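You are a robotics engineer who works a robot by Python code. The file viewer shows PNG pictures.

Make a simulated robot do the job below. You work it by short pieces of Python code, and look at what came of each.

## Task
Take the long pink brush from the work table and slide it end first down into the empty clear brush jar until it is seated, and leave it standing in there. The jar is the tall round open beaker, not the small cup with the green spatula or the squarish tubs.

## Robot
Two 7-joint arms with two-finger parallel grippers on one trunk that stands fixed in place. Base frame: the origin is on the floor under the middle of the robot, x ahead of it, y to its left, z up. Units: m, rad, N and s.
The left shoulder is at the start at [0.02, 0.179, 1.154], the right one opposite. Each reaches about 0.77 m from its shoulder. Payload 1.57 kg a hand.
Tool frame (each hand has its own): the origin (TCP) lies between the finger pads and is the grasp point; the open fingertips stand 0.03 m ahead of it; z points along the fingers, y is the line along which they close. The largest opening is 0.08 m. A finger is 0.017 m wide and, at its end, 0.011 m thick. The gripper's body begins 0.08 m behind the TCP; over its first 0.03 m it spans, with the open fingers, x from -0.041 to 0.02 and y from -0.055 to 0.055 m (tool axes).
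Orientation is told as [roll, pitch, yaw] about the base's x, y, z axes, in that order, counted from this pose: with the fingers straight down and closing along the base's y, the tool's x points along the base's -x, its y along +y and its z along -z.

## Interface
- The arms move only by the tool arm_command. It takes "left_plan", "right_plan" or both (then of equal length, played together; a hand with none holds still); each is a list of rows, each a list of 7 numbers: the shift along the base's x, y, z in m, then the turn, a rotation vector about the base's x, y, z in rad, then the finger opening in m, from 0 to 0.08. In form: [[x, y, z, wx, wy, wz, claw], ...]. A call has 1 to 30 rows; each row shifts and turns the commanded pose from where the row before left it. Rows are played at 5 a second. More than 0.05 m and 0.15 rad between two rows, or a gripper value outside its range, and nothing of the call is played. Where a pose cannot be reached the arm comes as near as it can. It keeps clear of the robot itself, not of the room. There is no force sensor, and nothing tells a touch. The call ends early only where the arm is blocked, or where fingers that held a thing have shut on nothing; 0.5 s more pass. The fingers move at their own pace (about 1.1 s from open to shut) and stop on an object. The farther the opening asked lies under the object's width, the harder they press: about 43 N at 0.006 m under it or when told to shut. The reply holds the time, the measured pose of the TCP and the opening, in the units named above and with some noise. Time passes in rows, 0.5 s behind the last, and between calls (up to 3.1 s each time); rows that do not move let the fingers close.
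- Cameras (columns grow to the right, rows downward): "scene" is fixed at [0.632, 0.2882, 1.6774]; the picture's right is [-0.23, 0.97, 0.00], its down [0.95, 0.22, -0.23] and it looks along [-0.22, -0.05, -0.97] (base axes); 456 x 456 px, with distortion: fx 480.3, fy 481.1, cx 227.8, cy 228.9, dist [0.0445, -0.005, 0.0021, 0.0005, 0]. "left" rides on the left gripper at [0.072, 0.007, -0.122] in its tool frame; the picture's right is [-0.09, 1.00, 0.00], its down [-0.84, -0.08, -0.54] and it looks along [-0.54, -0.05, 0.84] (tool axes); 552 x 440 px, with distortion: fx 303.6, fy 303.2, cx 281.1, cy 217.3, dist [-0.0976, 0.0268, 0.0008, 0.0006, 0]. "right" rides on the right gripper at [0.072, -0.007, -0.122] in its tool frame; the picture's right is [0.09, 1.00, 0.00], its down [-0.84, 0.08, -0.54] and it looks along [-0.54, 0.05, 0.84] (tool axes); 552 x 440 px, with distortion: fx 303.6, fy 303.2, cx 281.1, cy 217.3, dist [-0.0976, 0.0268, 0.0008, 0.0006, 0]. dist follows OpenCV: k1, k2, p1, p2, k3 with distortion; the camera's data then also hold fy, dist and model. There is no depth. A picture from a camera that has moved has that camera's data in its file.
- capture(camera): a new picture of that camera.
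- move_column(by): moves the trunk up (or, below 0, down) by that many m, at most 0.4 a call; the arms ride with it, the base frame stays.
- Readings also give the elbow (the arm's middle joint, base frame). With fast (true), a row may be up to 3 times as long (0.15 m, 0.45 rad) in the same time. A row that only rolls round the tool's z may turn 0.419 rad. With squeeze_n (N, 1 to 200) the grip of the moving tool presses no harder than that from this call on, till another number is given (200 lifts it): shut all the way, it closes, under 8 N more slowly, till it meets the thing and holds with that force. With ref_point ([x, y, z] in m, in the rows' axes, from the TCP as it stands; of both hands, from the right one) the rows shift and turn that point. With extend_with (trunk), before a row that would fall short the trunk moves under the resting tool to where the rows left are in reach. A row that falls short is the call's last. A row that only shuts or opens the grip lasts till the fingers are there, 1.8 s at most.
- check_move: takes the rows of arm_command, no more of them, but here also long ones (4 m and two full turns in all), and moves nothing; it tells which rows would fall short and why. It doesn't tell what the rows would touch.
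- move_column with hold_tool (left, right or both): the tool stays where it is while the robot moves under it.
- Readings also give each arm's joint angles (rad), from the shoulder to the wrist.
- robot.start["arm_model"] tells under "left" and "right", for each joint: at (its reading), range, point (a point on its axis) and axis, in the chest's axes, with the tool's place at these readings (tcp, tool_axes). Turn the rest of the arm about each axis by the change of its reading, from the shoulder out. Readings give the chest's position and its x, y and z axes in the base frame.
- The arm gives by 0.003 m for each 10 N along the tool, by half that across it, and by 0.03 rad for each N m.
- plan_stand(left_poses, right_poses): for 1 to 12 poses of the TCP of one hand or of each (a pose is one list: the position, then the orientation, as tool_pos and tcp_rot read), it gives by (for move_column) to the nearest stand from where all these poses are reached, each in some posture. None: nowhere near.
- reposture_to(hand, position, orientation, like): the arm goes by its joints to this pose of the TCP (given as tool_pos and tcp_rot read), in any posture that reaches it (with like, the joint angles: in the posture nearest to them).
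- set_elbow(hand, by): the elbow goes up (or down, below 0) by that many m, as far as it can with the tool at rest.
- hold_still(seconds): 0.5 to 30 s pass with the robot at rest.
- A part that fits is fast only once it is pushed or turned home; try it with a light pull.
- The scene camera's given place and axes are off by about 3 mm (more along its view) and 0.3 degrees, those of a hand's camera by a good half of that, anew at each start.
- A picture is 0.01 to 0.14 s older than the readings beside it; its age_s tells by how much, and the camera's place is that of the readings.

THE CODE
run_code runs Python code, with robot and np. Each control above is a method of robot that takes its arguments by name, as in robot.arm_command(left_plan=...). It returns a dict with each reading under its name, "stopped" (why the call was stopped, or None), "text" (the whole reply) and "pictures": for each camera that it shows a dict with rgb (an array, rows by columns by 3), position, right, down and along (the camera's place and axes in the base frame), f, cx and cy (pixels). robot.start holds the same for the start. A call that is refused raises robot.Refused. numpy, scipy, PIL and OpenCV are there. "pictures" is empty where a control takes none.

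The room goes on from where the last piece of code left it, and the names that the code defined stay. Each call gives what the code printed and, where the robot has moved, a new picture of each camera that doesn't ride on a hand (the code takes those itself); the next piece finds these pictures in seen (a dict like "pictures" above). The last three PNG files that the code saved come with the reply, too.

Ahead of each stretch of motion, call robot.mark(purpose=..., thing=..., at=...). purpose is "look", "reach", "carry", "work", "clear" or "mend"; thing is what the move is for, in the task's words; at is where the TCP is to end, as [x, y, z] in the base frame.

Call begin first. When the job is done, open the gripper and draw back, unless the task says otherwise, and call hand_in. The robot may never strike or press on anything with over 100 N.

Request:
begin()

```text
The code runs in /workdir/runs/start0.
time: 0.0
left_tool_pos: [0.3381, 0.4348, 1.0489]
left_tcp_rot: [-0.001, 0.0, 0.002]
left_opening: 0.0801
left_joint angles: [-0.222, 1.908, 0.265, 1.651, 1.899, -1.573, 0.164]
left_elbow: [0.0677, 0.4545, 1.2472]
right_tool_pos: [0.4595, 0.0296, 0.9895]
right_tcp_rot: [0.001, 0.0, -0.001]
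right_opening: 0.08
right_joint angles: [1.559, 0.141, -1.388, 1.239, -1.641, 1.738, -2.051]
right_elbow: [0.3124, -0.1931, 1.1554]
trunk travel left (down, up): [-0.207, 0.363]
chest position: [-0.0001, -0.0002, 1.1531]
chest axes: [[1.0, 0.0, 0.0], [0.0, 1.0, 0.0], [0.0, 0.0, 1.0]]
at 0 s; pictures: scene
```

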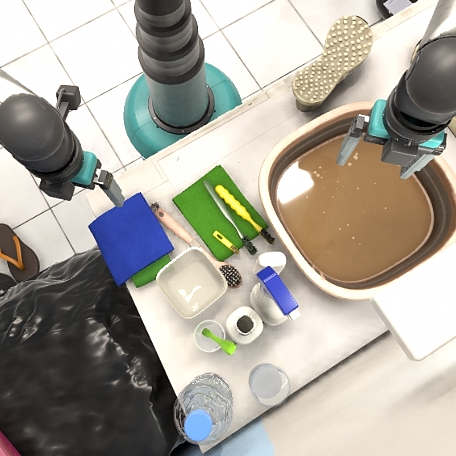

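```python
from PIL import Image
import cv2, json
print(robot.start.keys())
for k,v in robot.start.items():
    if k not in('pictures',): print(k, v)
p=robot.start['pictures']['scene']
print({k:v for k,v in p.items() if k!='rgb'})
def sv(p,name,s=2,crop=None):
    im=p['rgb'] if isinstance(p,dict) else p
    im=Image.fromarray(np.asarray(im).astype(np.uint8))
    if crop: im=im.crop(crop)
    im=im.resize((int(im.width*s),int(im.height*s)),Image.LANCZOS); im.save(name)
S0=p
sv(S0,'scene.png',2.5)
r=robot.capture(camera='right'); print(r['text']); R0=r['pictures']['right']; sv(R0,'right.png')
r=robot.capture(camera='left'); L0=r['pictures']['left']; sv(L0,'left.png')
print({k:v for k,v in R0.items() if k!='rgb'})
```

```text
dict_keys(['stopped', 'text', 'time', 'left_tool_pos', 'left_tcp_rot', 'left_opening', 'left_joint angles', 'left_elbow', 'right_tool_pos', 'right_tcp_rot', 'right_opening', 'right_joint angles', 'right_elbow', 'trunk travel left (down, up)', 'chest position', 'chest axes', 'pictures', 'arm_model'])
stopped None
text time: 0.0
left_tool_pos: [0.3381, 0.4348, 1.0489]
left_tcp_rot: [-0.001, 0.0, 0.002]
left_opening: 0.0801
left_joint angles: [-0.222, 1.908, 0.265, 1.651, 1.899, -1.573, 0.164]
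left_elbow: [0.0677, 0.4545, 1.2472]
right_tool_pos: [0.4595, 0.0296, 0.9895]
right_tcp_rot: [0.001, 0.0, -0.001]
right_opening: 0.08
right_joint angles: [1.559, 0.141, -1.388, 1.239, -1.641, 1.738, -2.051]
right_elbow: [0.3124, -0.1931, 1.1554]
trunk travel left (down, up): [-0.207, 0.363]
chest position: [-0.0001, -0.0002, 1.1531]
chest axes: [[1.0, 0.0, 0.0], [0.0, 1.0, 0.0], [0.0, 0.0, 1.0]]
time 0.0
left_tool_pos [0.3381, 0.4348, 1.0489]
left_tcp_rot [-0.001, 0.0, 0.002]
left_opening 0.0801
left_joint angles [-0.222, 1.908, 0.265, 1.651, 1.899, -1.573, 0.164]
left_elbow [0.0677, 0.4545, 1.2472]
right_tool_pos [0.4595, 0.0296, 0.9895]
right_tcp_rot [0.001, 0.0, -0.001]
right_opening 0.08
right_joint angles [1.559, 0.141, -1.388, 1.239, -1.641, 1.738, -2.051]
right_elbow [0.3124, -0.1931, 1.1554]
trunk travel left (down, up) [-0.207, 0.363]
chest position [-0.0001, -0.0002, 1.1531]
chest axes [[1.0, 0.0, 0.0], [0.0, 1.0, 0.0], [0.0, 0.0, 1.0]]
arm_model {'left': {'at': [-0.22235, 1.90677, 0.26494, 1.65126, 1.89927, -1.57307, 0.16371], 'range': [[-1.15192, 2.96706], [-0.40143, 2.56563], [-2.56563, 2.56563], [0.03491, 2.51327], [-2.86234, 2.86234], [-2.00713, 2.00713], [-3.00197, 3.00197]], 'point': [[0.02, 0.1132, 0.0], [0.02, 0.1792, 0.0], [0.0264, 0.2617, 0.0281], [0.0694, 0.4517, 0.0945], [0.1586, 0.4642, 0.1038], [0.3389, 0.4346, 0.1042], [0.3389, 0.4346, 0.0492]], 'axis': [[0.0, -1.0, 0.0], [0.9754, 0.0, -0.2206], [-0.0727, -0.9441, -0.3216], [0.0545, 0.3182, -0.9464], [-0.9868, 0.1619, -0.0024], [-0.1619, -0.9868, -0.0003], [-0.0001, -0.0003, 1.0]], 'slides': [False, False, False, False, False, False, False], 'tcp': [0.339, 0.4347, -0.1058], 'tool_axes': [[-1.0, -0.0011, -0.0001], [-0.0011, 1.0, 0.0003], [0.0001, 0.0003, -1.0]]}, 'right': {'at': [1.55928, 0.1412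, -1.38701, 1.23988, -1.64148, 1.73922, -2.05006], 'range': [[-1.15192, 2.96706], [-0.40143, 2.56563], [-2.56563, 2.56563], [0.03491, 2.51327], [-2.86234, 2.86234], [-2.00713, 2.00713], [-3.00197, 3.00197]], 'point': [[0.02, -0.1132, 0.0], [0.02, -0.1792, 0.0], [0.1065, -0.1915, -0.001], [0.3123, -0.1926, 0.0018], [0.3766, -0.1301, 0.0142], [0.4596, 0.0298, 0.0449], [0.4596, 0.0298, -0.0101]], 'axis': [[0.0, -1.0, 0.0], [-0.0115, 0.0, -0.9999], [0.99, -0.1407, -0.0114], [-0.0144, -0.1809, 0.9834], [0.4545, 0.8749, 0.1676], [-0.8874, 0.461, 0.0001], [-0.0001, 0.0, -1.0]], 'slides': [False, False, False, False, False, False, False], 'tcp': [0.4596, 0.0298, -0.1651], 'tool_axes': [[-1.0, -0.0002, 0.0001], [-0.0002, 1.0, 0.0], [-0.0001, 0.0, -1.0]]}}
{'position': array([0.632 , 0.2882, 1.6774]), 'right': array([-0.2261,  0.9741,  0.    ]), 'down': array([ 0.948 ,  0.22  , -0.2302]), 'along': array([-0.2242, -0.052 , -0.9732]), 'f': 480.3, 'cx': 227.8, 'cy': 228.9, 'fy': 481.1, 'dist': array([ 0.0445, -0.005 ,  0.0021,  0.0005,  0.    ]), 'model': 'radial', 'age_s': 0.058}
taken
{'position': array([0.3867, 0.0241, 1.112 ]), 'right': array([-0.0913,  0.9958,  0.0022]), 'down': array([0.8364, 0.0756, 0.5429]), 'along': array([ 0.5403,  0.0513, -0.8398]), 'f': 303.6, 'cx': 281.1, 'cy': 217.3, 'fy': 303.2, 'dist': array([-0.0976,  0.0268,  0.0008,  0.0006,  0.    ]), 'model': 'radial', 'age_s': 0.028}
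at 0 s; pictures: scene.png, right.png, left.png
```

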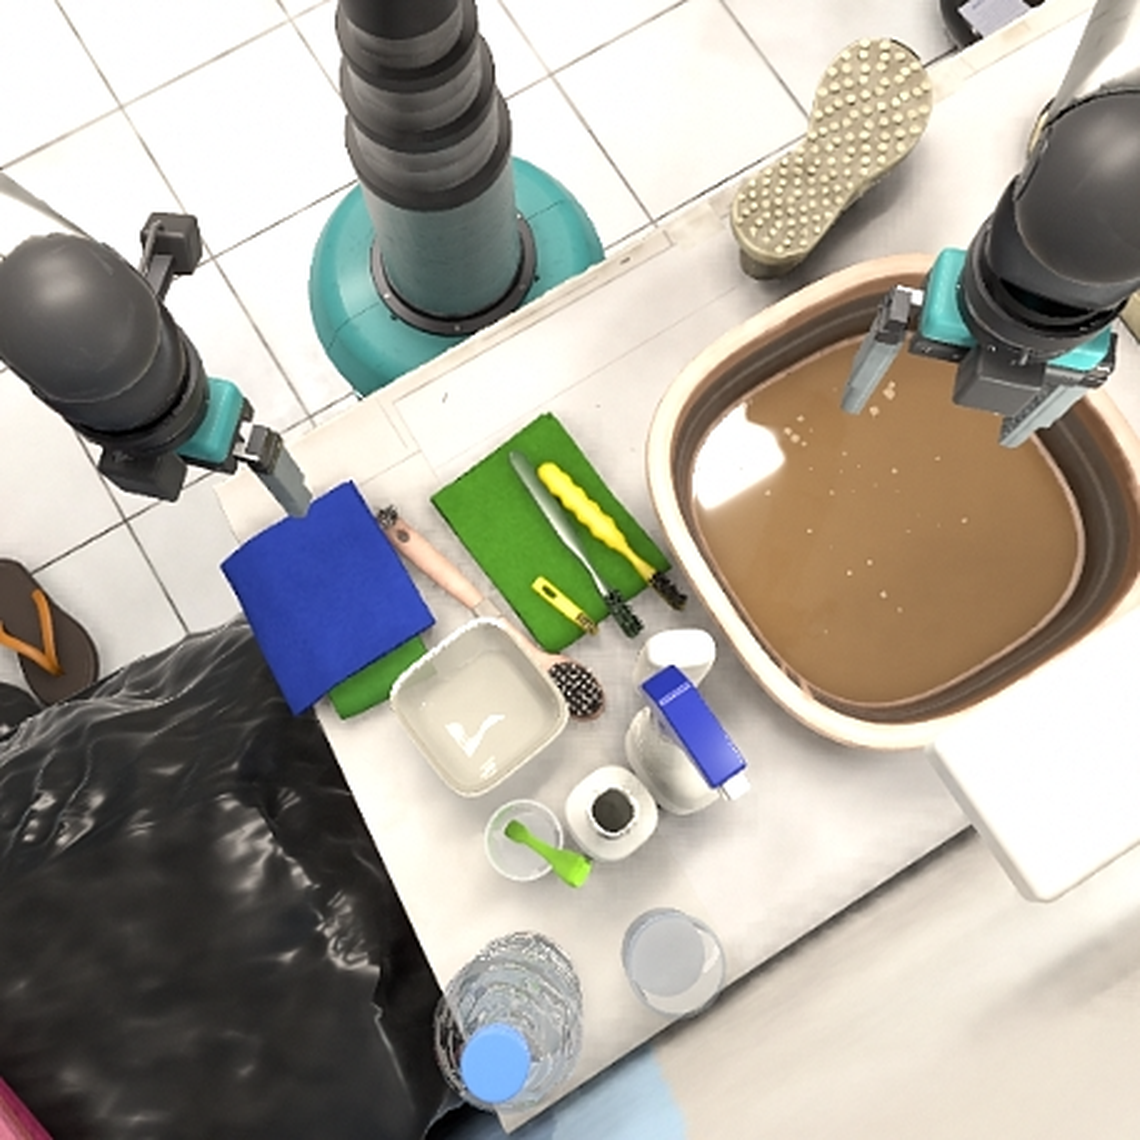

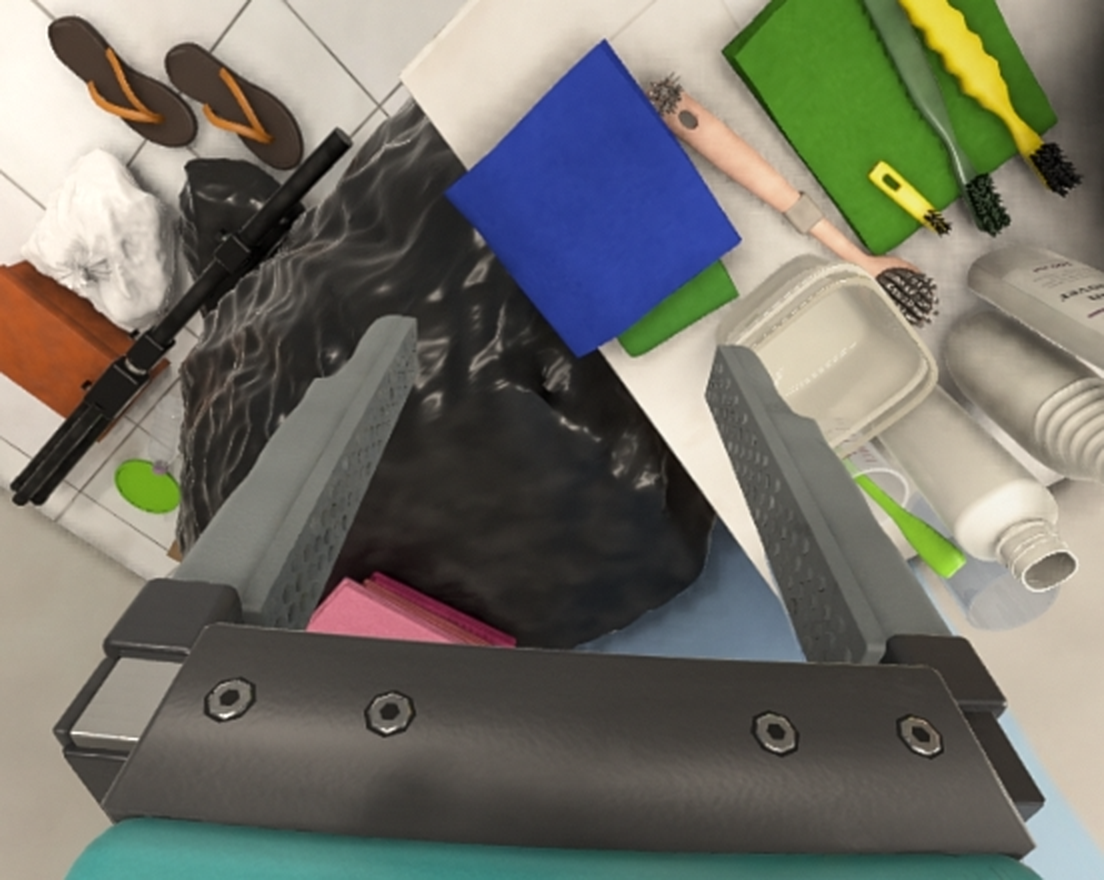

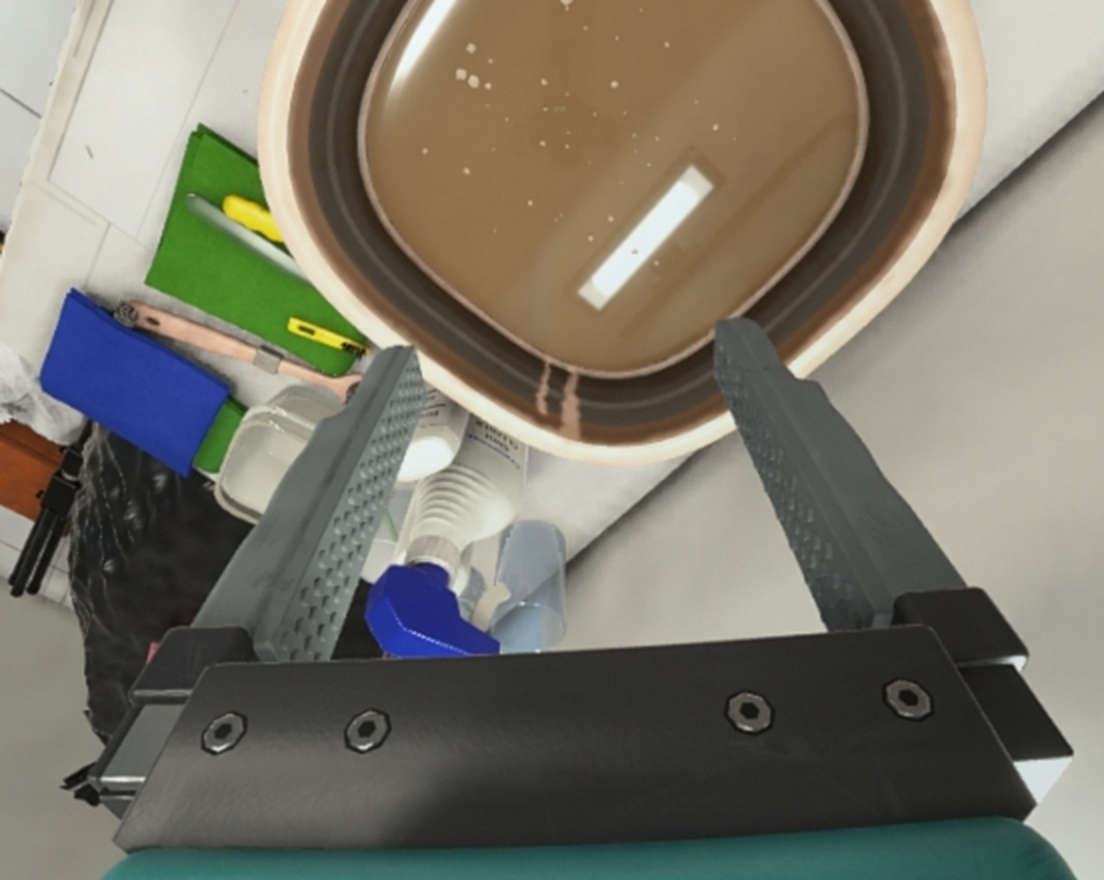

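```python
from PIL import ImageDraw
from scipy.spatial.transform import Rotation as Rot
def K(p): return np.array([[p['f'],0,p['cx']],[0,p['fy'],p['cy']],[0,0,1.]])
def ray(p,uv):
    n=cv2.undistortPoints(np.array([[uv]],float),K(p),np.array(p['dist'],float))[0,0]
    d=n[0]*np.array(p['right'])+n[1]*np.array(p['down'])+np.array(p['along'])
    return np.array(p['position'],float),d/np.linalg.norm(d)
def atz(p,uv,z):
    o,d=ray(p,uv); return o+d*(z-o[2])/d[2]
def proj(p,X):
    X=np.atleast_2d(np.array(X,float))-np.array(p['position'])
    C=np.stack([X@np.array(p['right']),X@np.array(p['down']),X@np.array(p['along'])],1)
    return cv2.projectPoints(C,np.zeros(3),np.zeros(3),K(p),np.array(p['dist'],float))[0][:,0]
def tri(*obs):
    A=np.zeros((3,3));b=np.zeros(3)
    for p,uv in obs:
        o,d=ray(p,uv);M=np.eye(3)-np.outer(d,d);A+=M;b+=M@o
    X=np.linalg.solve(A,b)
    return X.round(4),[ (proj(p,X)[0]-uv).round(1) for p,uv in obs]
def zoom(p,name,box,s,pts=None,step=10,lines=None):
    im=Image.fromarray(np.asarray(p['rgb']).astype(np.uint8)).crop(box)
    im=im.resize((int(im.width*s),int(im.height*s)),Image.BICUBIC)
    d=ImageDraw.Draw(im)
    f=lambda u,v:((u-box[0]+.5)*s,(v-box[1]+.5)*s)
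    for u in range((box[0]//step+1)*step,box[2],step):
        x=f(u,0)[0]; d.line([x,0,x,8],fill='red'); d.text((x+2,8),str(u),fill='red')
        d.line([x,im.height-8,x,im.height],fill='red')
    for v in range((box[1]//step+1)*step,box[3],step):
        y=f(0,v)[1]; d.line([0,y,8,y],fill='red'); d.text((10,y-5),str(v),fill='red')
        d.line([im.width-8,y,im.width,y],fill='red')
    if pts is not None:
        for u,v in pts:
            x,y=f(u,v); d.ellipse([x-1.5,y-1.5,x+1.5,y+1.5],fill='red')
    if lines is not None:
        for L,c in lines:
            d.line([f(u,v) for u,v in L],fill=c)
    im.save(name)
zoom(S0,'a.png',(130,180,270,320),8)
zoom(R0,'b.png',(300,10,500,210),6)
zoom(L0,'c.png',(30,120,210,280),6)
```

```text
at 0 s; pictures: a.png, b.png, c.png
```

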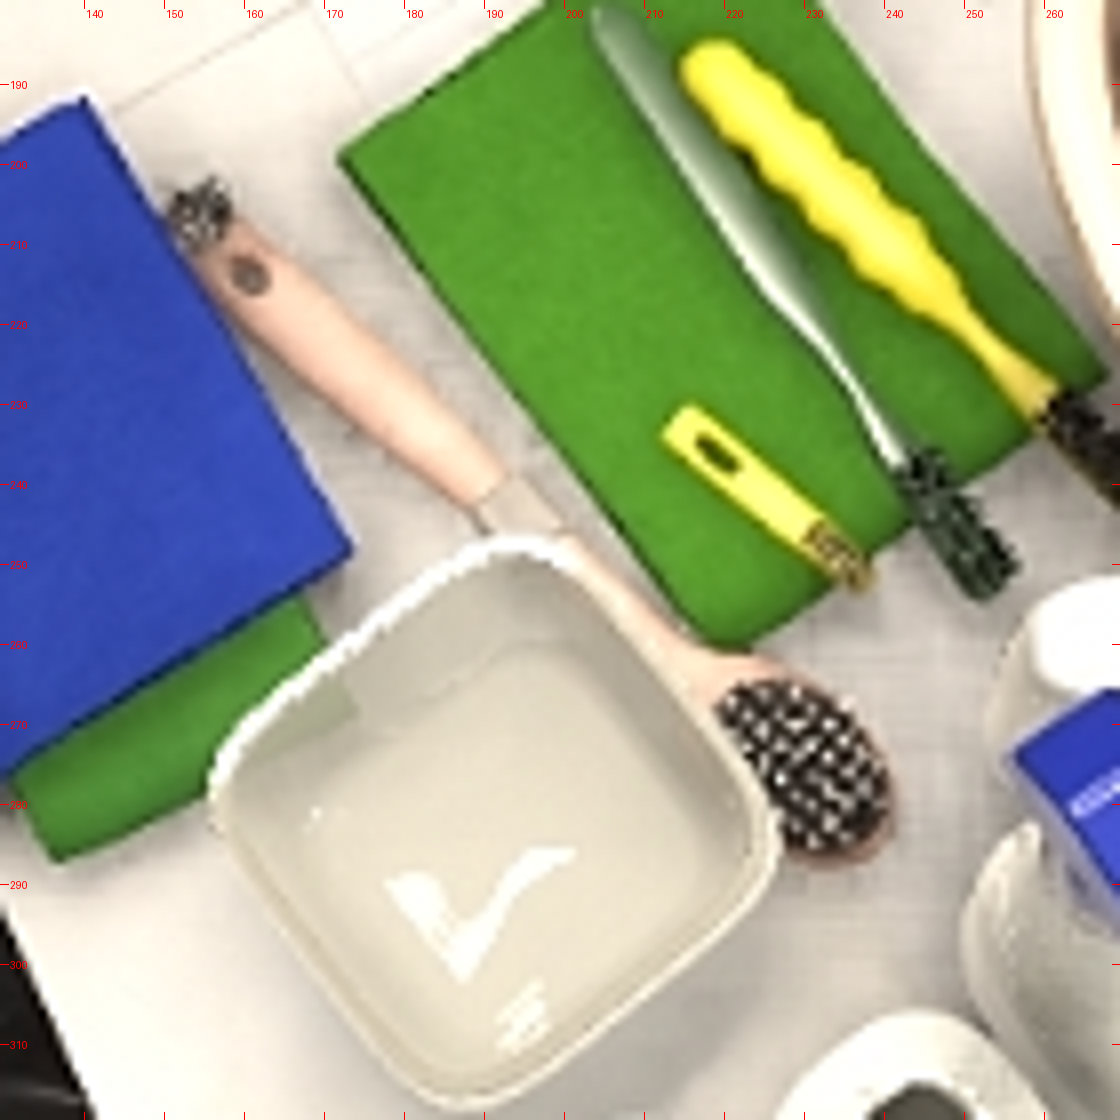

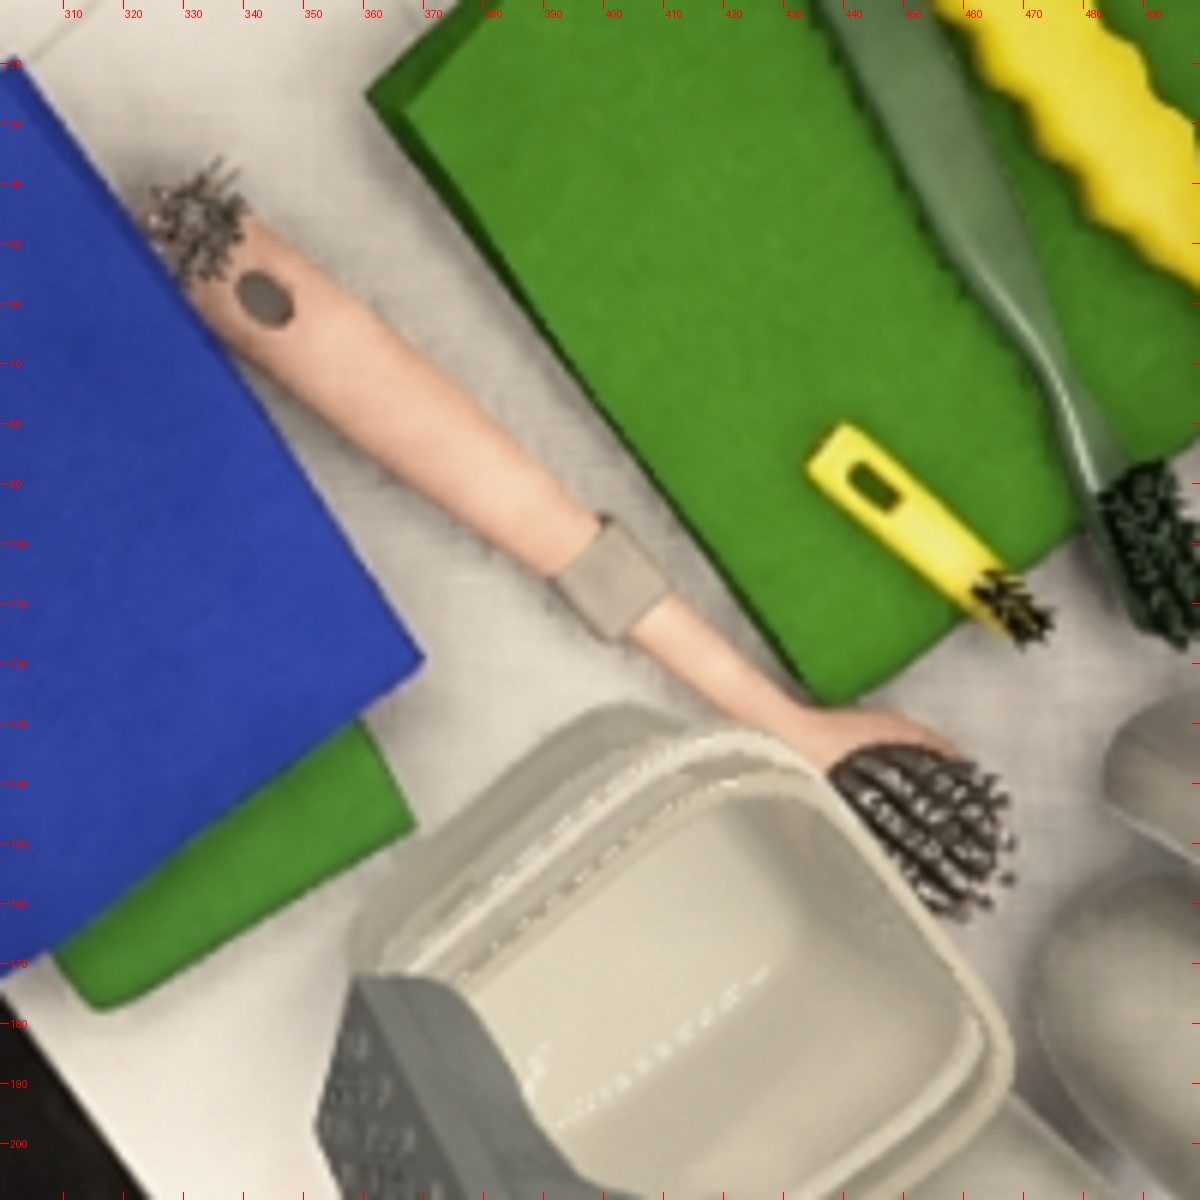

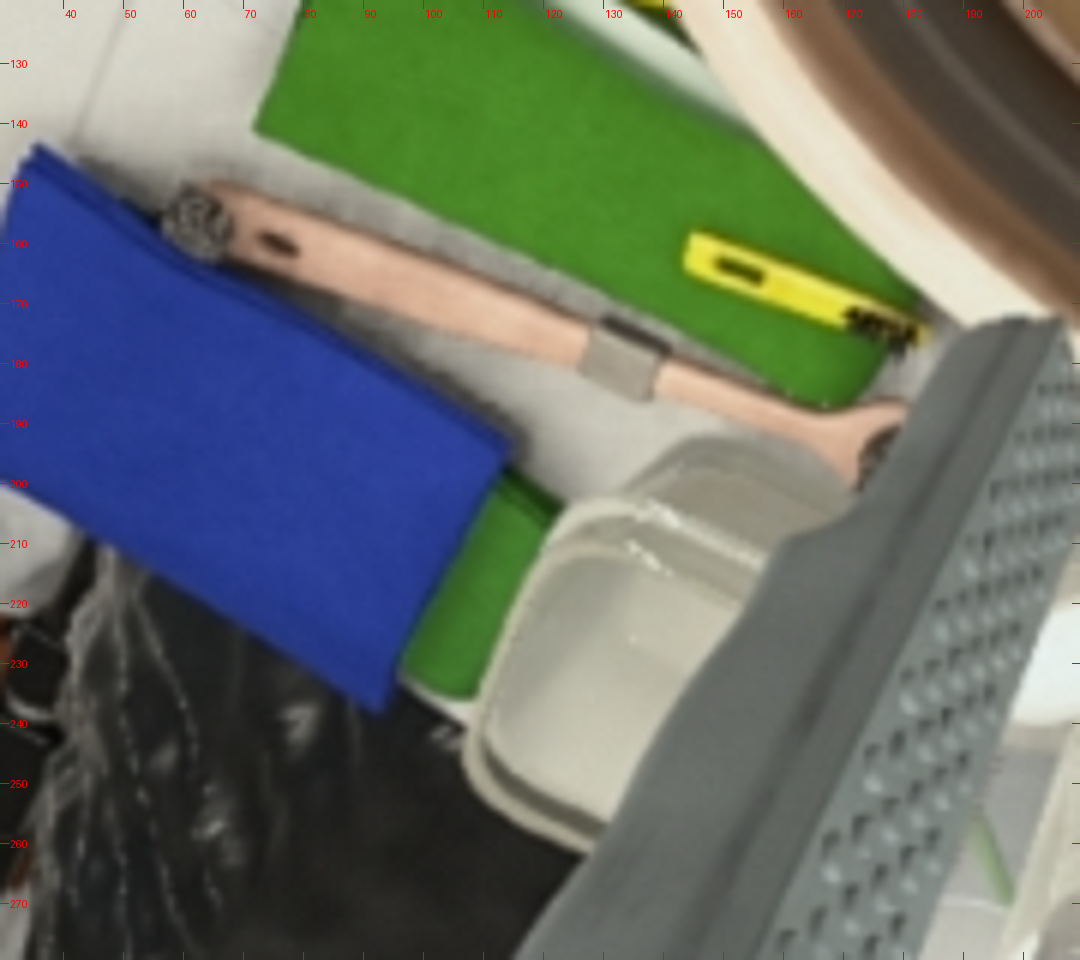

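```python
zoom(S0,'a.png',(165,320,305,456),8)
zoom(R0,'b.png',(420,210,552,330),8)
zoom(L0,'c.png',(200,230,310,340),9)
```

```text
at 0 s; pictures: a.png, b.png, c.png
```

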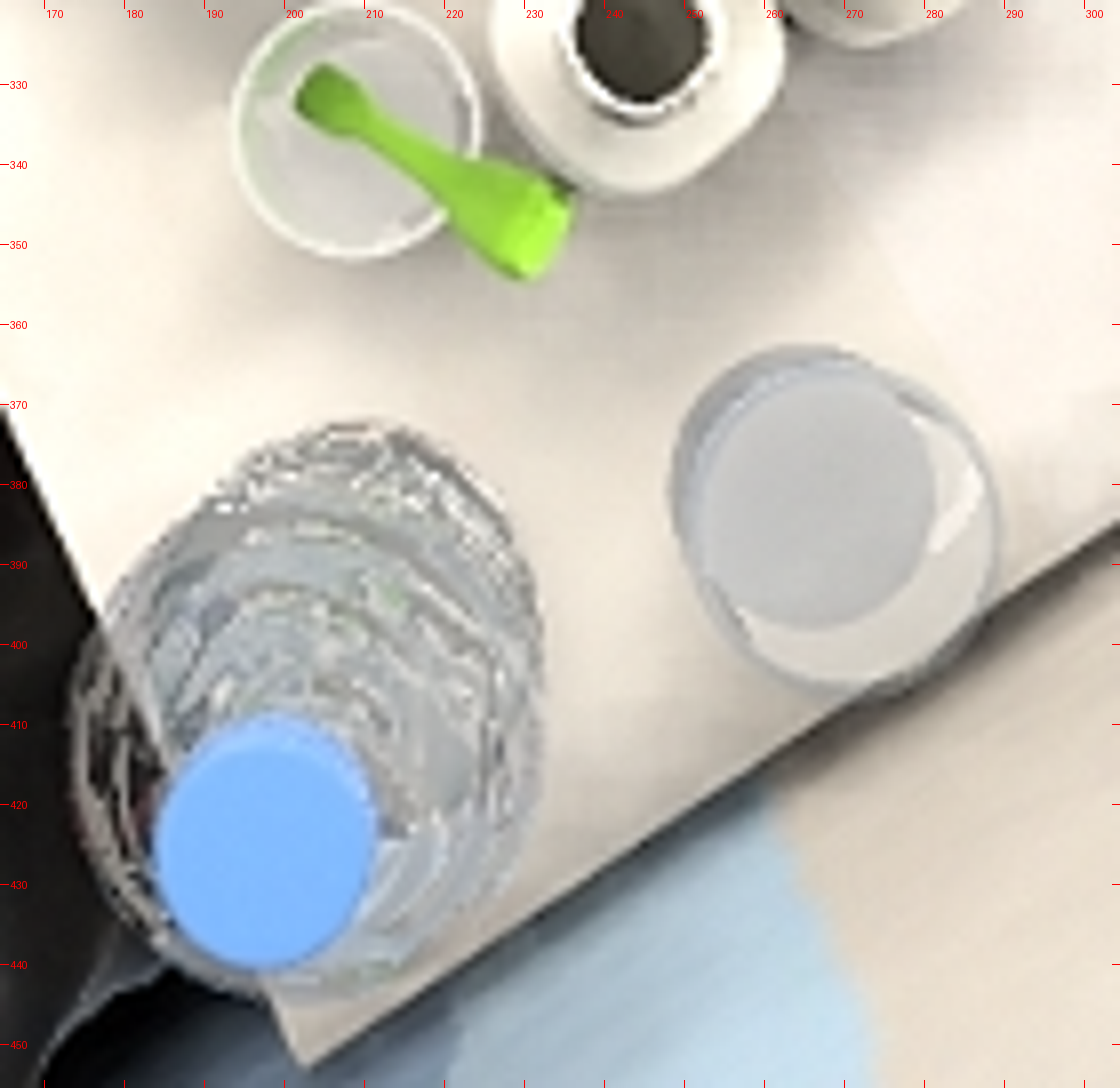

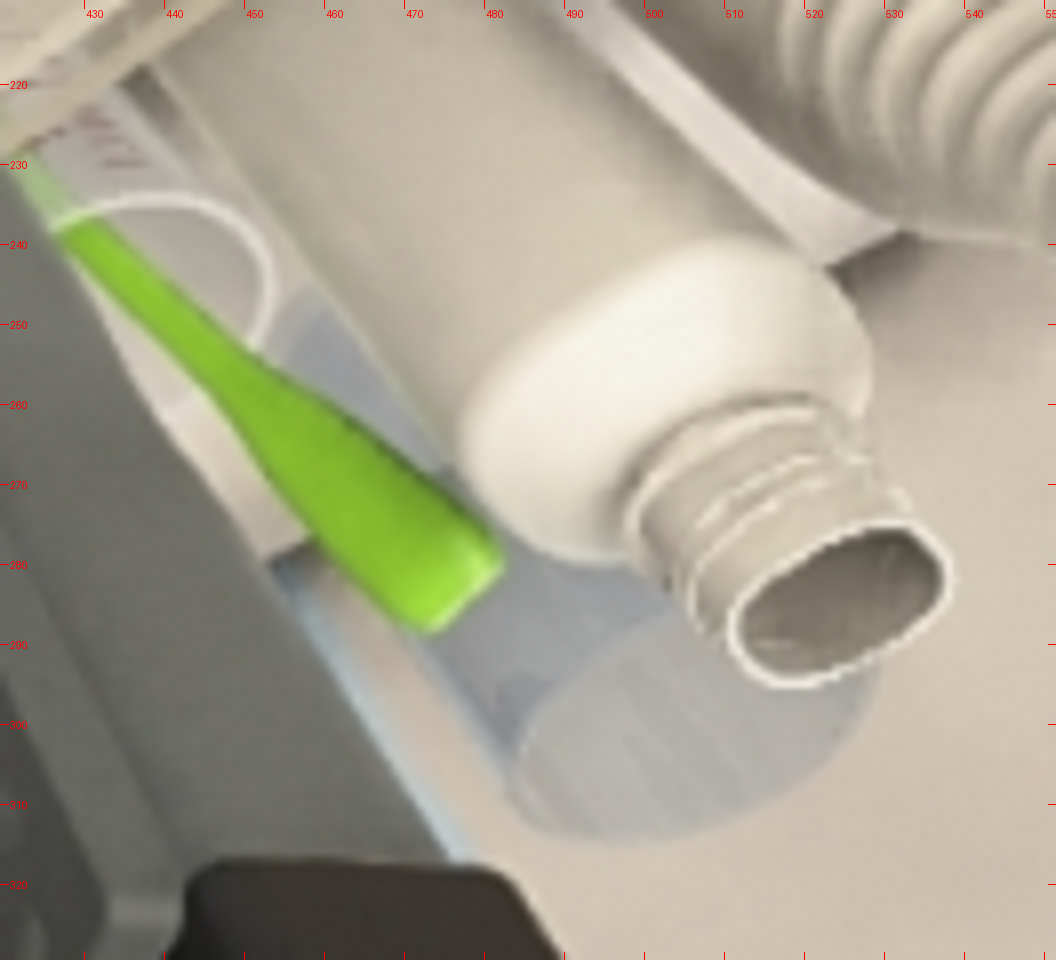

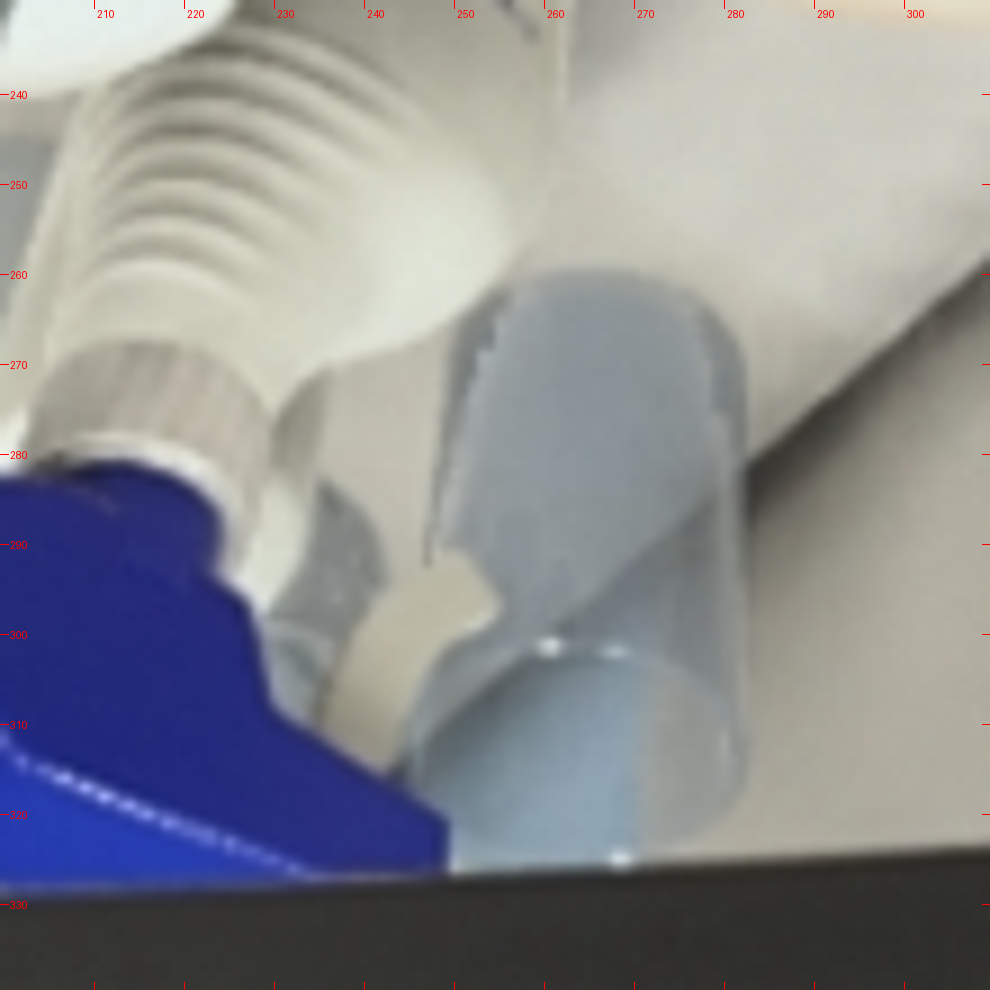

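```python
def z2(box,s,x,y): return (box[0]+x/s-.5, box[1]+y/s-.5)
a=lambda x,y:(S0,z2((130,180),8,x,y)); b=lambda x,y:(R0,z2((300,10),6,x,y)); c=lambda x,y:(L0,z2((30,120),6,x,y))
print('hole',tri(a(248,276),b(265,299),c(279,243)))
print('tuft',tri(a(200,212),b(197,222),c(197,228)))
print('collar',tri(a(520,514),b(610,582),c(620,366)))
print('collar c1',tri(a(510,472),b(607,522),c(598,328)))
print('collar c2',tri(a(473,507),b(555,582),c(579,375)))
print('collar c3',tri(a(563,527),b(668,588),c(665,357)))
print('collar c4',tri(b(612,642),c(647,402)))
print('head bristle',tri(a(803,768),b(930,835)))
print('blue corner',tri(a(353,549),b(427,658),c(510,452)))
print('blue corner2',tri(a(84,97),b(14,60),c(32,155)))
print('green corner',tri(a(338,156),b(366,95),c(252,128)))
print('yellow hole',tri(a(717,455),b(873,487),c(740,268)))
print('green2 corner',tri(a(57,862),b(102,1012),c(402,678)))
print('table corner',tri((S0,(214/2.5,487/2.5)),(R0,(401/2,76/2))))
print('table mark',tri(a(325,3),c(135,0)))
a2=lambda x,y:(S0,z2((165,320),8,x,y)); b2=lambda x,y:(R0,z2((420,210),8,x,y)); c2=lambda x,y:(L0,z2((200,230),9,x,y))
print('jar rim',tri(a2(843,535),b2(695,718),c2(578,752)))
print('jar base',tri(a2(803,485),c2(598,370)))
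print('white bottle top',tri(a2(641,40),b2(840,606)))
print('spatula top',tri(a2(540,235),b2(462,590)))
```

```text
hole (array([0.4118, 0.0976, 0.7289]), [array([ 0.8, -0.9]), array([-1.7,  0.6]), array([0.7, 0.7])])
tuft (array([0.4007, 0.0822, 0.7366]), [array([ 0.4, -0.7]), array([-0.9,  1.9]), array([ 0.1, -0.4])])
collar (array([0.4569, 0.1799, 0.729 ]), [array([ 0.6, -0.7]), array([-1.2,  0.5]), array([0.3, 0.4])])
collar c1 (array([0.446 , 0.1758, 0.7269]), [array([ 1.2, -0.8]), array([-2. ,  0.9]), array([-0. ,  0.4])])
collar c2 (array([0.4579, 0.1679, 0.73  ]), [array([ 0.5, -0.7]), array([-1.2,  0.5]), array([0.4, 0.4])])
collar c3 (array([0.4569, 0.1922, 0.7275]), [array([ 1.2, -0.8]), array([-1.9,  0.4]), array([0.2, 0.8])])
collar c4 (array([0.4674, 0.1843, 0.7305]), [array([-0. , -0.4]), array([0.1, 0.2])])
head bristle (array([0.5027, 0.265 , 0.7349]), [array([ 1.3, -1.2]), array([-2.2,  1.8])])
blue corner (array([0.4758, 0.1428, 0.736 ]), [array([ 0.9, -0.8]), array([-1.5,  1.1]), array([0.2, 0.1])])
blue corner2 (array([0.3772, 0.0451, 0.7354]), [array([ 0.5, -0.9]), array([-1.1,  1.4]), array([0.5, 0.1])])
green corner (array([0.377 , 0.1103, 0.7351]), [array([-0.4, -1.4]), array([-0.2,  2.6]), array([ 1. , -0.4])])
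yellow hole (array([0.4311, 0.2255, 0.7345]), [array([ 0.9, -1.1]), array([-1.9,  0.6]), array([0.5, 0.9])])
green2 corner (array([0.5593, 0.0853, 0.735 ]), [array([-1.2, -5.5]), array([-2.9, -1.6]), array([6.9, 4.4])])
table corner (array([ 0.4043, -0.0698,  0.7094]), [array([ 0.6, -0.1]), array([-0.9,  0.4])])
table mark (array([0.3418, 0.099 , 0.742 ]), [array([-0.2, -0.5]), array([0.8, 0.4])])
jar rim (array([0.6811, 0.3746, 0.8278]), [array([ 1.5, -1.6]), array([-2.7,  0. ]), array([0.5, 1.1])])
jar base (array([0.6822, 0.3725, 0.7173]), [array([0.2, 0.1]), array([-0.2, -0. ])])
white bottle top (array([0.5957, 0.3095, 0.8899]), [array([ 1.2, -1. ]), array([-2.2,  1.2])])
spatula top (array([0.6378, 0.2986, 0.8449]), [array([ 1.1, -0.8]), array([-1.6,  0.9])])
at 0 s; pictures: none, as the robot has not moved
```

```python
zoom(S0,'a.png',(215,235,335,355),9)
zoom(R0,'b.png',(340,100,552,300),5)
zoom(L0,'c.png',(160,170,300,340),7)
```

```text
at 0 s; pictures: a.png, b.png, c.png
```

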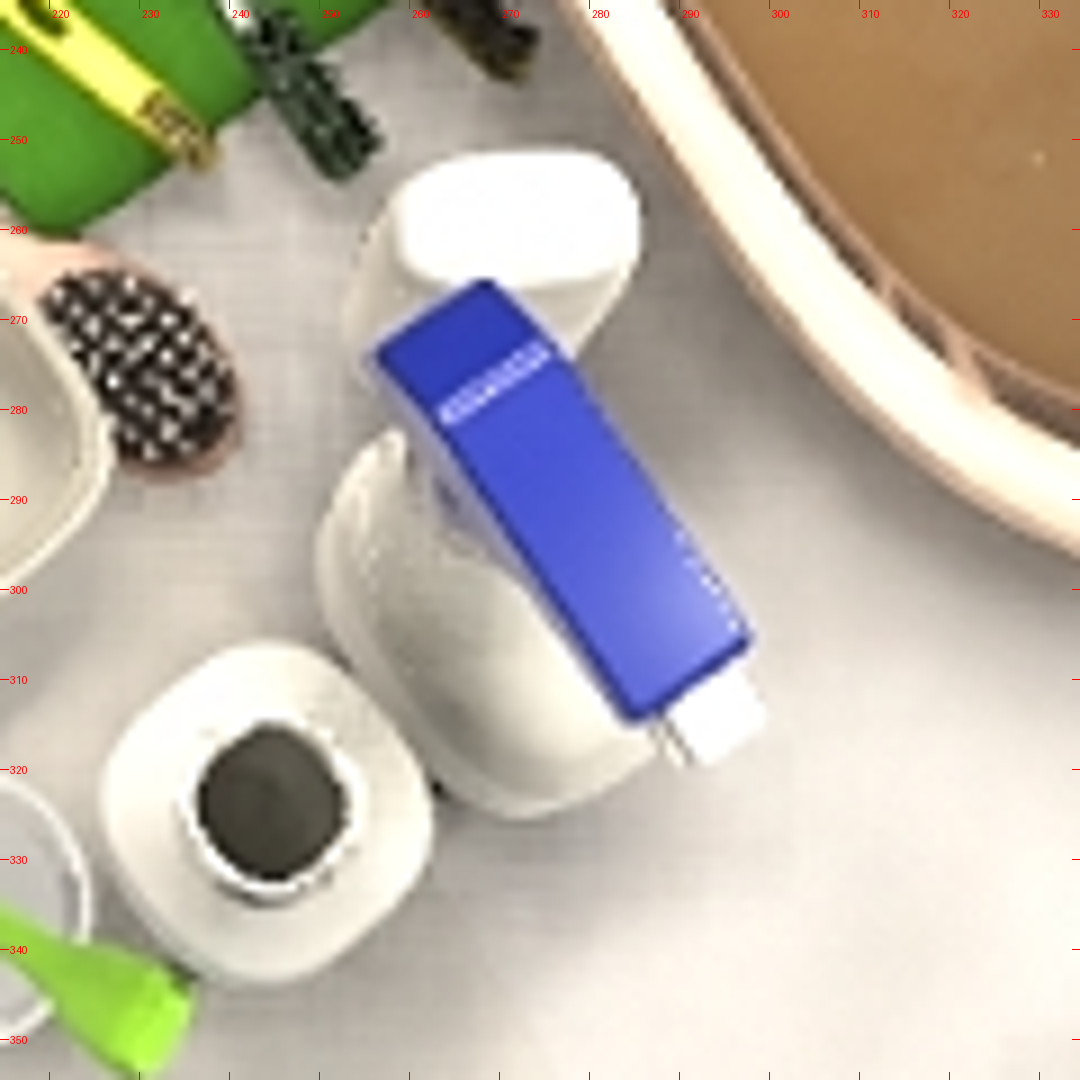

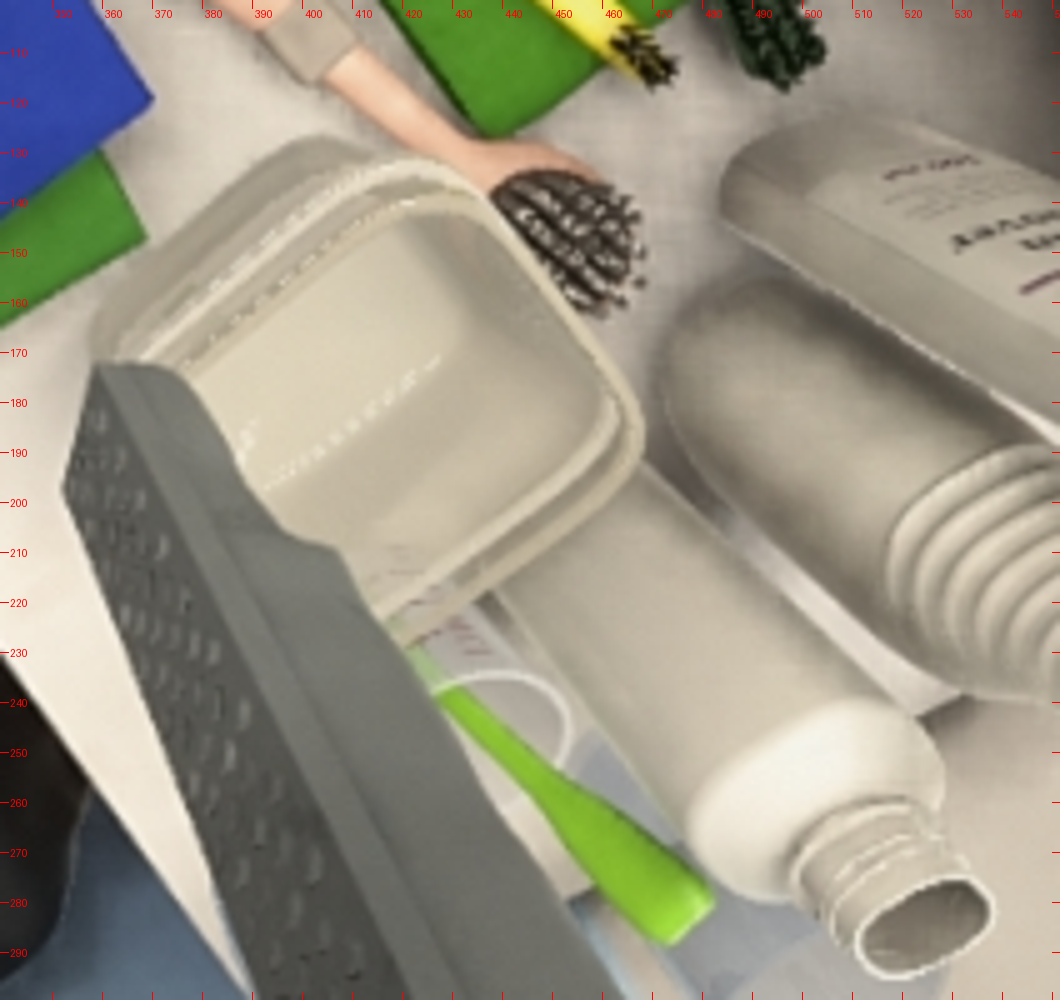

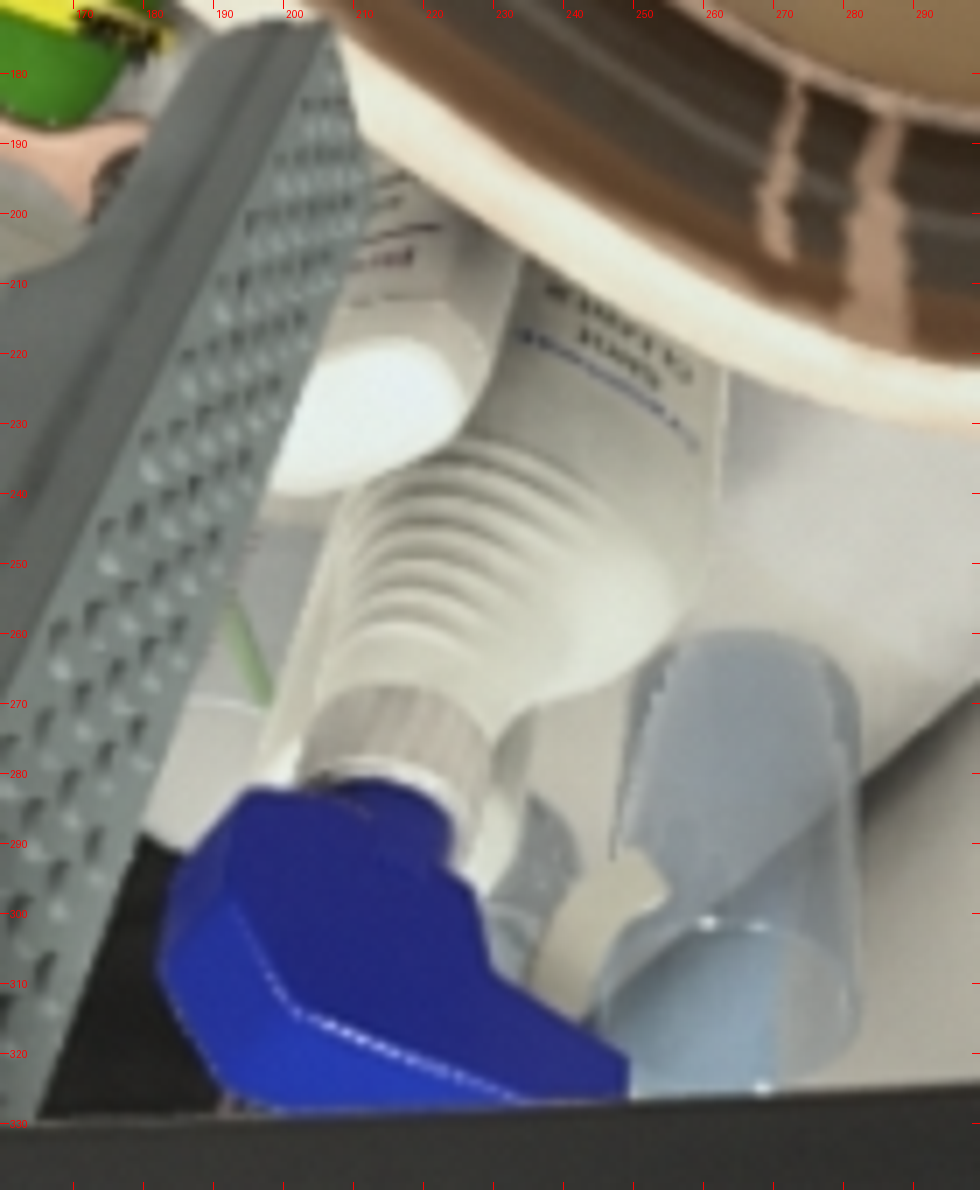

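```python
a3=lambda x,y:(S0,z2((215,235),9,x,y)); b3=lambda x,y:(R0,z2((340,100),5,x,y)); c3=lambda x,y:(L0,z2((160,170),7,x,y))
print('spray rear corner',tri(a3(487,281),c3(228,895)))
print('spray rear corner2',tri(a3(375,353),c3(160,960)))
print('spray knee',tri(a3(555,347),c3(297,1012)))
print('remover top',tri(a3(520,218),c3(355,417)))
print('basin drip',tri(a3(975,385),c3(880,340)))
print('tub corner near',tri(a(520,538),b(740,735),c(600,500)))
print('tub corner far r',tri(a(778,840),b(1010,1060)))
print('tub corner left',tri(a(210,795),c(470,780)))
for z in (0.96,0.98):
    print('spray front',atz(*a3(750,640),z),atz(*a3(635,722),z),atz(*a3(740,745),z))
print('table far corner',atz(*a2(308,1068),0.717), atz(*a2(1120,522),0.717), atz(S0,(970/2.5,825/2.5),0.717))
print('table near edge',atz(S0,(360/2.5,397/2.5),0.717), atz(S0,(1040/2.5,5/2.5),0.717))
for z in (0.95,1.0,1.05):print('water cap',atz(*a2(265,848),z))
print('water base',atz(*a2(365,600),0.717))
for z in (0.9,1.0,1.1,1.2,1.3):print('shelf',z,atz(S0,(928/2.5,748/2.5),z),atz(S0,(1040/2.5,900/2.5),z),atz(S0,(1139/2.5,615/2.5),z))
for uv in [(647,450),(690,340),(680,570),(780,700),(900,748),(850,258)]: print('basin',atz(S0,np.array(uv)/2.5,0.86))
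```

```text
spray rear corner (array([0.5056, 0.3231, 0.9451]), [array([-0.1, -0.1]), array([0.2, 0. ])])
spray rear corner2 (array([0.5217, 0.3071, 0.9433]), [array([-0.1, -0.1]), array([0.2, 0. ])])
spray knee (array([0.5162, 0.3353, 0.9599]), [array([-0.4, -0.3]), array([0.7, 0.1])])
remover top (array([0.4773, 0.3317, 0.8568]), [array([0.3, 0.2]), array([-0.4, -0.1])])
basin drip (array([0.4848, 0.4265, 0.833 ]), [array([0.4, 0.2]), array([-0.6, -0.1])])
tub corner near (array([0.4717, 0.1899, 0.7804]), [array([ 2. , -0.5]), array([-2.7, -0. ]), array([-0.6,  1.1])])
tub corner far r (array([0.5287, 0.2642, 0.7924]), [array([ 1. , -0.9]), array([-1.8,  1.3])])
tub corner left (array([0.5485, 0.1304, 0.7911]), [array([-0.9, -1.1]), array([1.6, 0.5])])
spray front [0.55638322 0.37669686 0.96      ] [0.57361276 0.3609744  0.96      ] [0.57330882 0.37832512 0.96      ]
spray front [0.5584913 0.3742297 0.98     ] [0.57524051 0.35894557 0.98      ] [0.57494504 0.37581257 0.98      ]
table far corner [0.83103675 0.28766759 0.717     ] [0.67293426 0.44695006 0.717     ] [0.5363935  0.58548912 0.717     ]
table near edge [0.30205105 0.02884716 0.717     ] [-0.20328682  0.53411879  0.717     ]
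water cap [0.75036766 0.27202767 0.95      ]
water cap [0.7422313  0.27313932 1.        ]
water cap [0.73409495 0.27425097 1.05      ]
water base [0.73063038 0.27679369 0.717     ]
shelf 0.9 [0.51322945 0.49598392 0.9       ] [0.5893782  0.57700557 0.9       ] [0.39636331 0.61530755 0.9       ]
shelf 1.0 [0.52850737 0.46925586 1.        ] [0.59486081 0.53985538 1.        ] [0.42667417 0.57323043 1.        ]
shelf 1.1 [0.54378529 0.44252781 1.1       ] [0.60034342 0.50270519 1.1       ] [0.45698504 0.53115331 1.1       ]
shelf 1.2 [0.55906321 0.41579975 1.2       ] [0.60582603 0.465555   1.2       ] [0.48729591 0.48907618 1.2       ]
shelf 1.3 [0.57434113 0.38907169 1.3       ] [0.61130864 0.42840481 1.3       ] [0.51760678 0.44699906 1.3       ]
basin [0.34357323 0.27829011 0.86      ]
basin [0.25378644 0.2909739  0.86      ]
basin [0.42462951 0.31944322 0.86      ]
basin [0.49813293 0.40423889 0.86      ]
basin [0.51143459 0.48848197 0.86      ]
basin [0.16336774 0.39309594 0.86      ]
at 0 s; pictures: none, as the robot has not moved
```

```python
print('wall/floor',atz(R0,(0,245),0),atz(R0,(70,287),0))
hole=np.array([0.4118,0.0976]);col=np.array([0.4569,0.1799])
u2=(col-hole)/np.linalg.norm(col-hole); print(u2,np.degrees(np.arctan2(u2[1],u2[0])))
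U=np.array([*u2,0]);V=np.array([-u2[1],u2[0],0]);Z=np.array([0,0,1.])
def rect(p,z,O=col,U=U,V=V,s=4000,ur=(-0.15,0.15),vr=(-0.05,0.05)):
    us=np.arange(ur[0],ur[1],1/s);vs=np.arange(vr[1],vr[0],-1/s)
    uu,vv=np.meshgrid(us,vs)
    X=np.array([O[0],O[1],z])+uu[...,None]*U+vv[...,None]*V
    uv=proj(p,X.reshape(-1,3)).reshape(*uu.shape,2).astype(np.float32)
    im=cv2.remap(np.asarray(p['rgb']).astype(np.uint8),uv[...,0],uv[...,1],cv2.INTER_CUBIC)
    im=Image.fromarray(im);d=ImageDraw.Draw(im)
    for u in np.arange(ur[0],ur[1],0.01):
        for v in np.arange(vr[0],vr[1],0.01):
            x=(u-ur[0])*s;y=(vr[1]-v)*s;d.ellipse([x-1,y-1,x+1,y+1],fill='red' if abs(v)>1e-6 else 'cyan')
        d.text(((u-ur[0])*s,0),'%d'%round(u*100),fill='red')
    return np.array(im)
Image.fromarray(np.vstack([rect(p,0.728) for p in (S0,R0,L0)])).save('a.png')
def circ(c,r,z,n=60):
    t=np.linspace(0,2*np.pi,n);return np.stack([c[0]+r*np.cos(t),c[1]+r*np.sin(t),np.full(n,z)],1)
J=np.array([0.6815,0.3735])
ls=lambda p:[(proj(p,circ(J,0.034,0.828)),'red'),(proj(p,circ(J,0.033,0.717)),'lime')]
zoom(S0,'b.png',(235,350,305,420),10,lines=ls(S0))
zoom(L0,'c.png',(225,250,305,335),9,lines=ls(L0))
```

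```text
wall/floor [ 1.3916983  -1.29455316  0.        ] [ 1.65269517 -1.00718795  0.        ]
[0.48056833 0.87695729] 61.2774728752132
at 0 s; pictures: a.png, b.png, c.png
```

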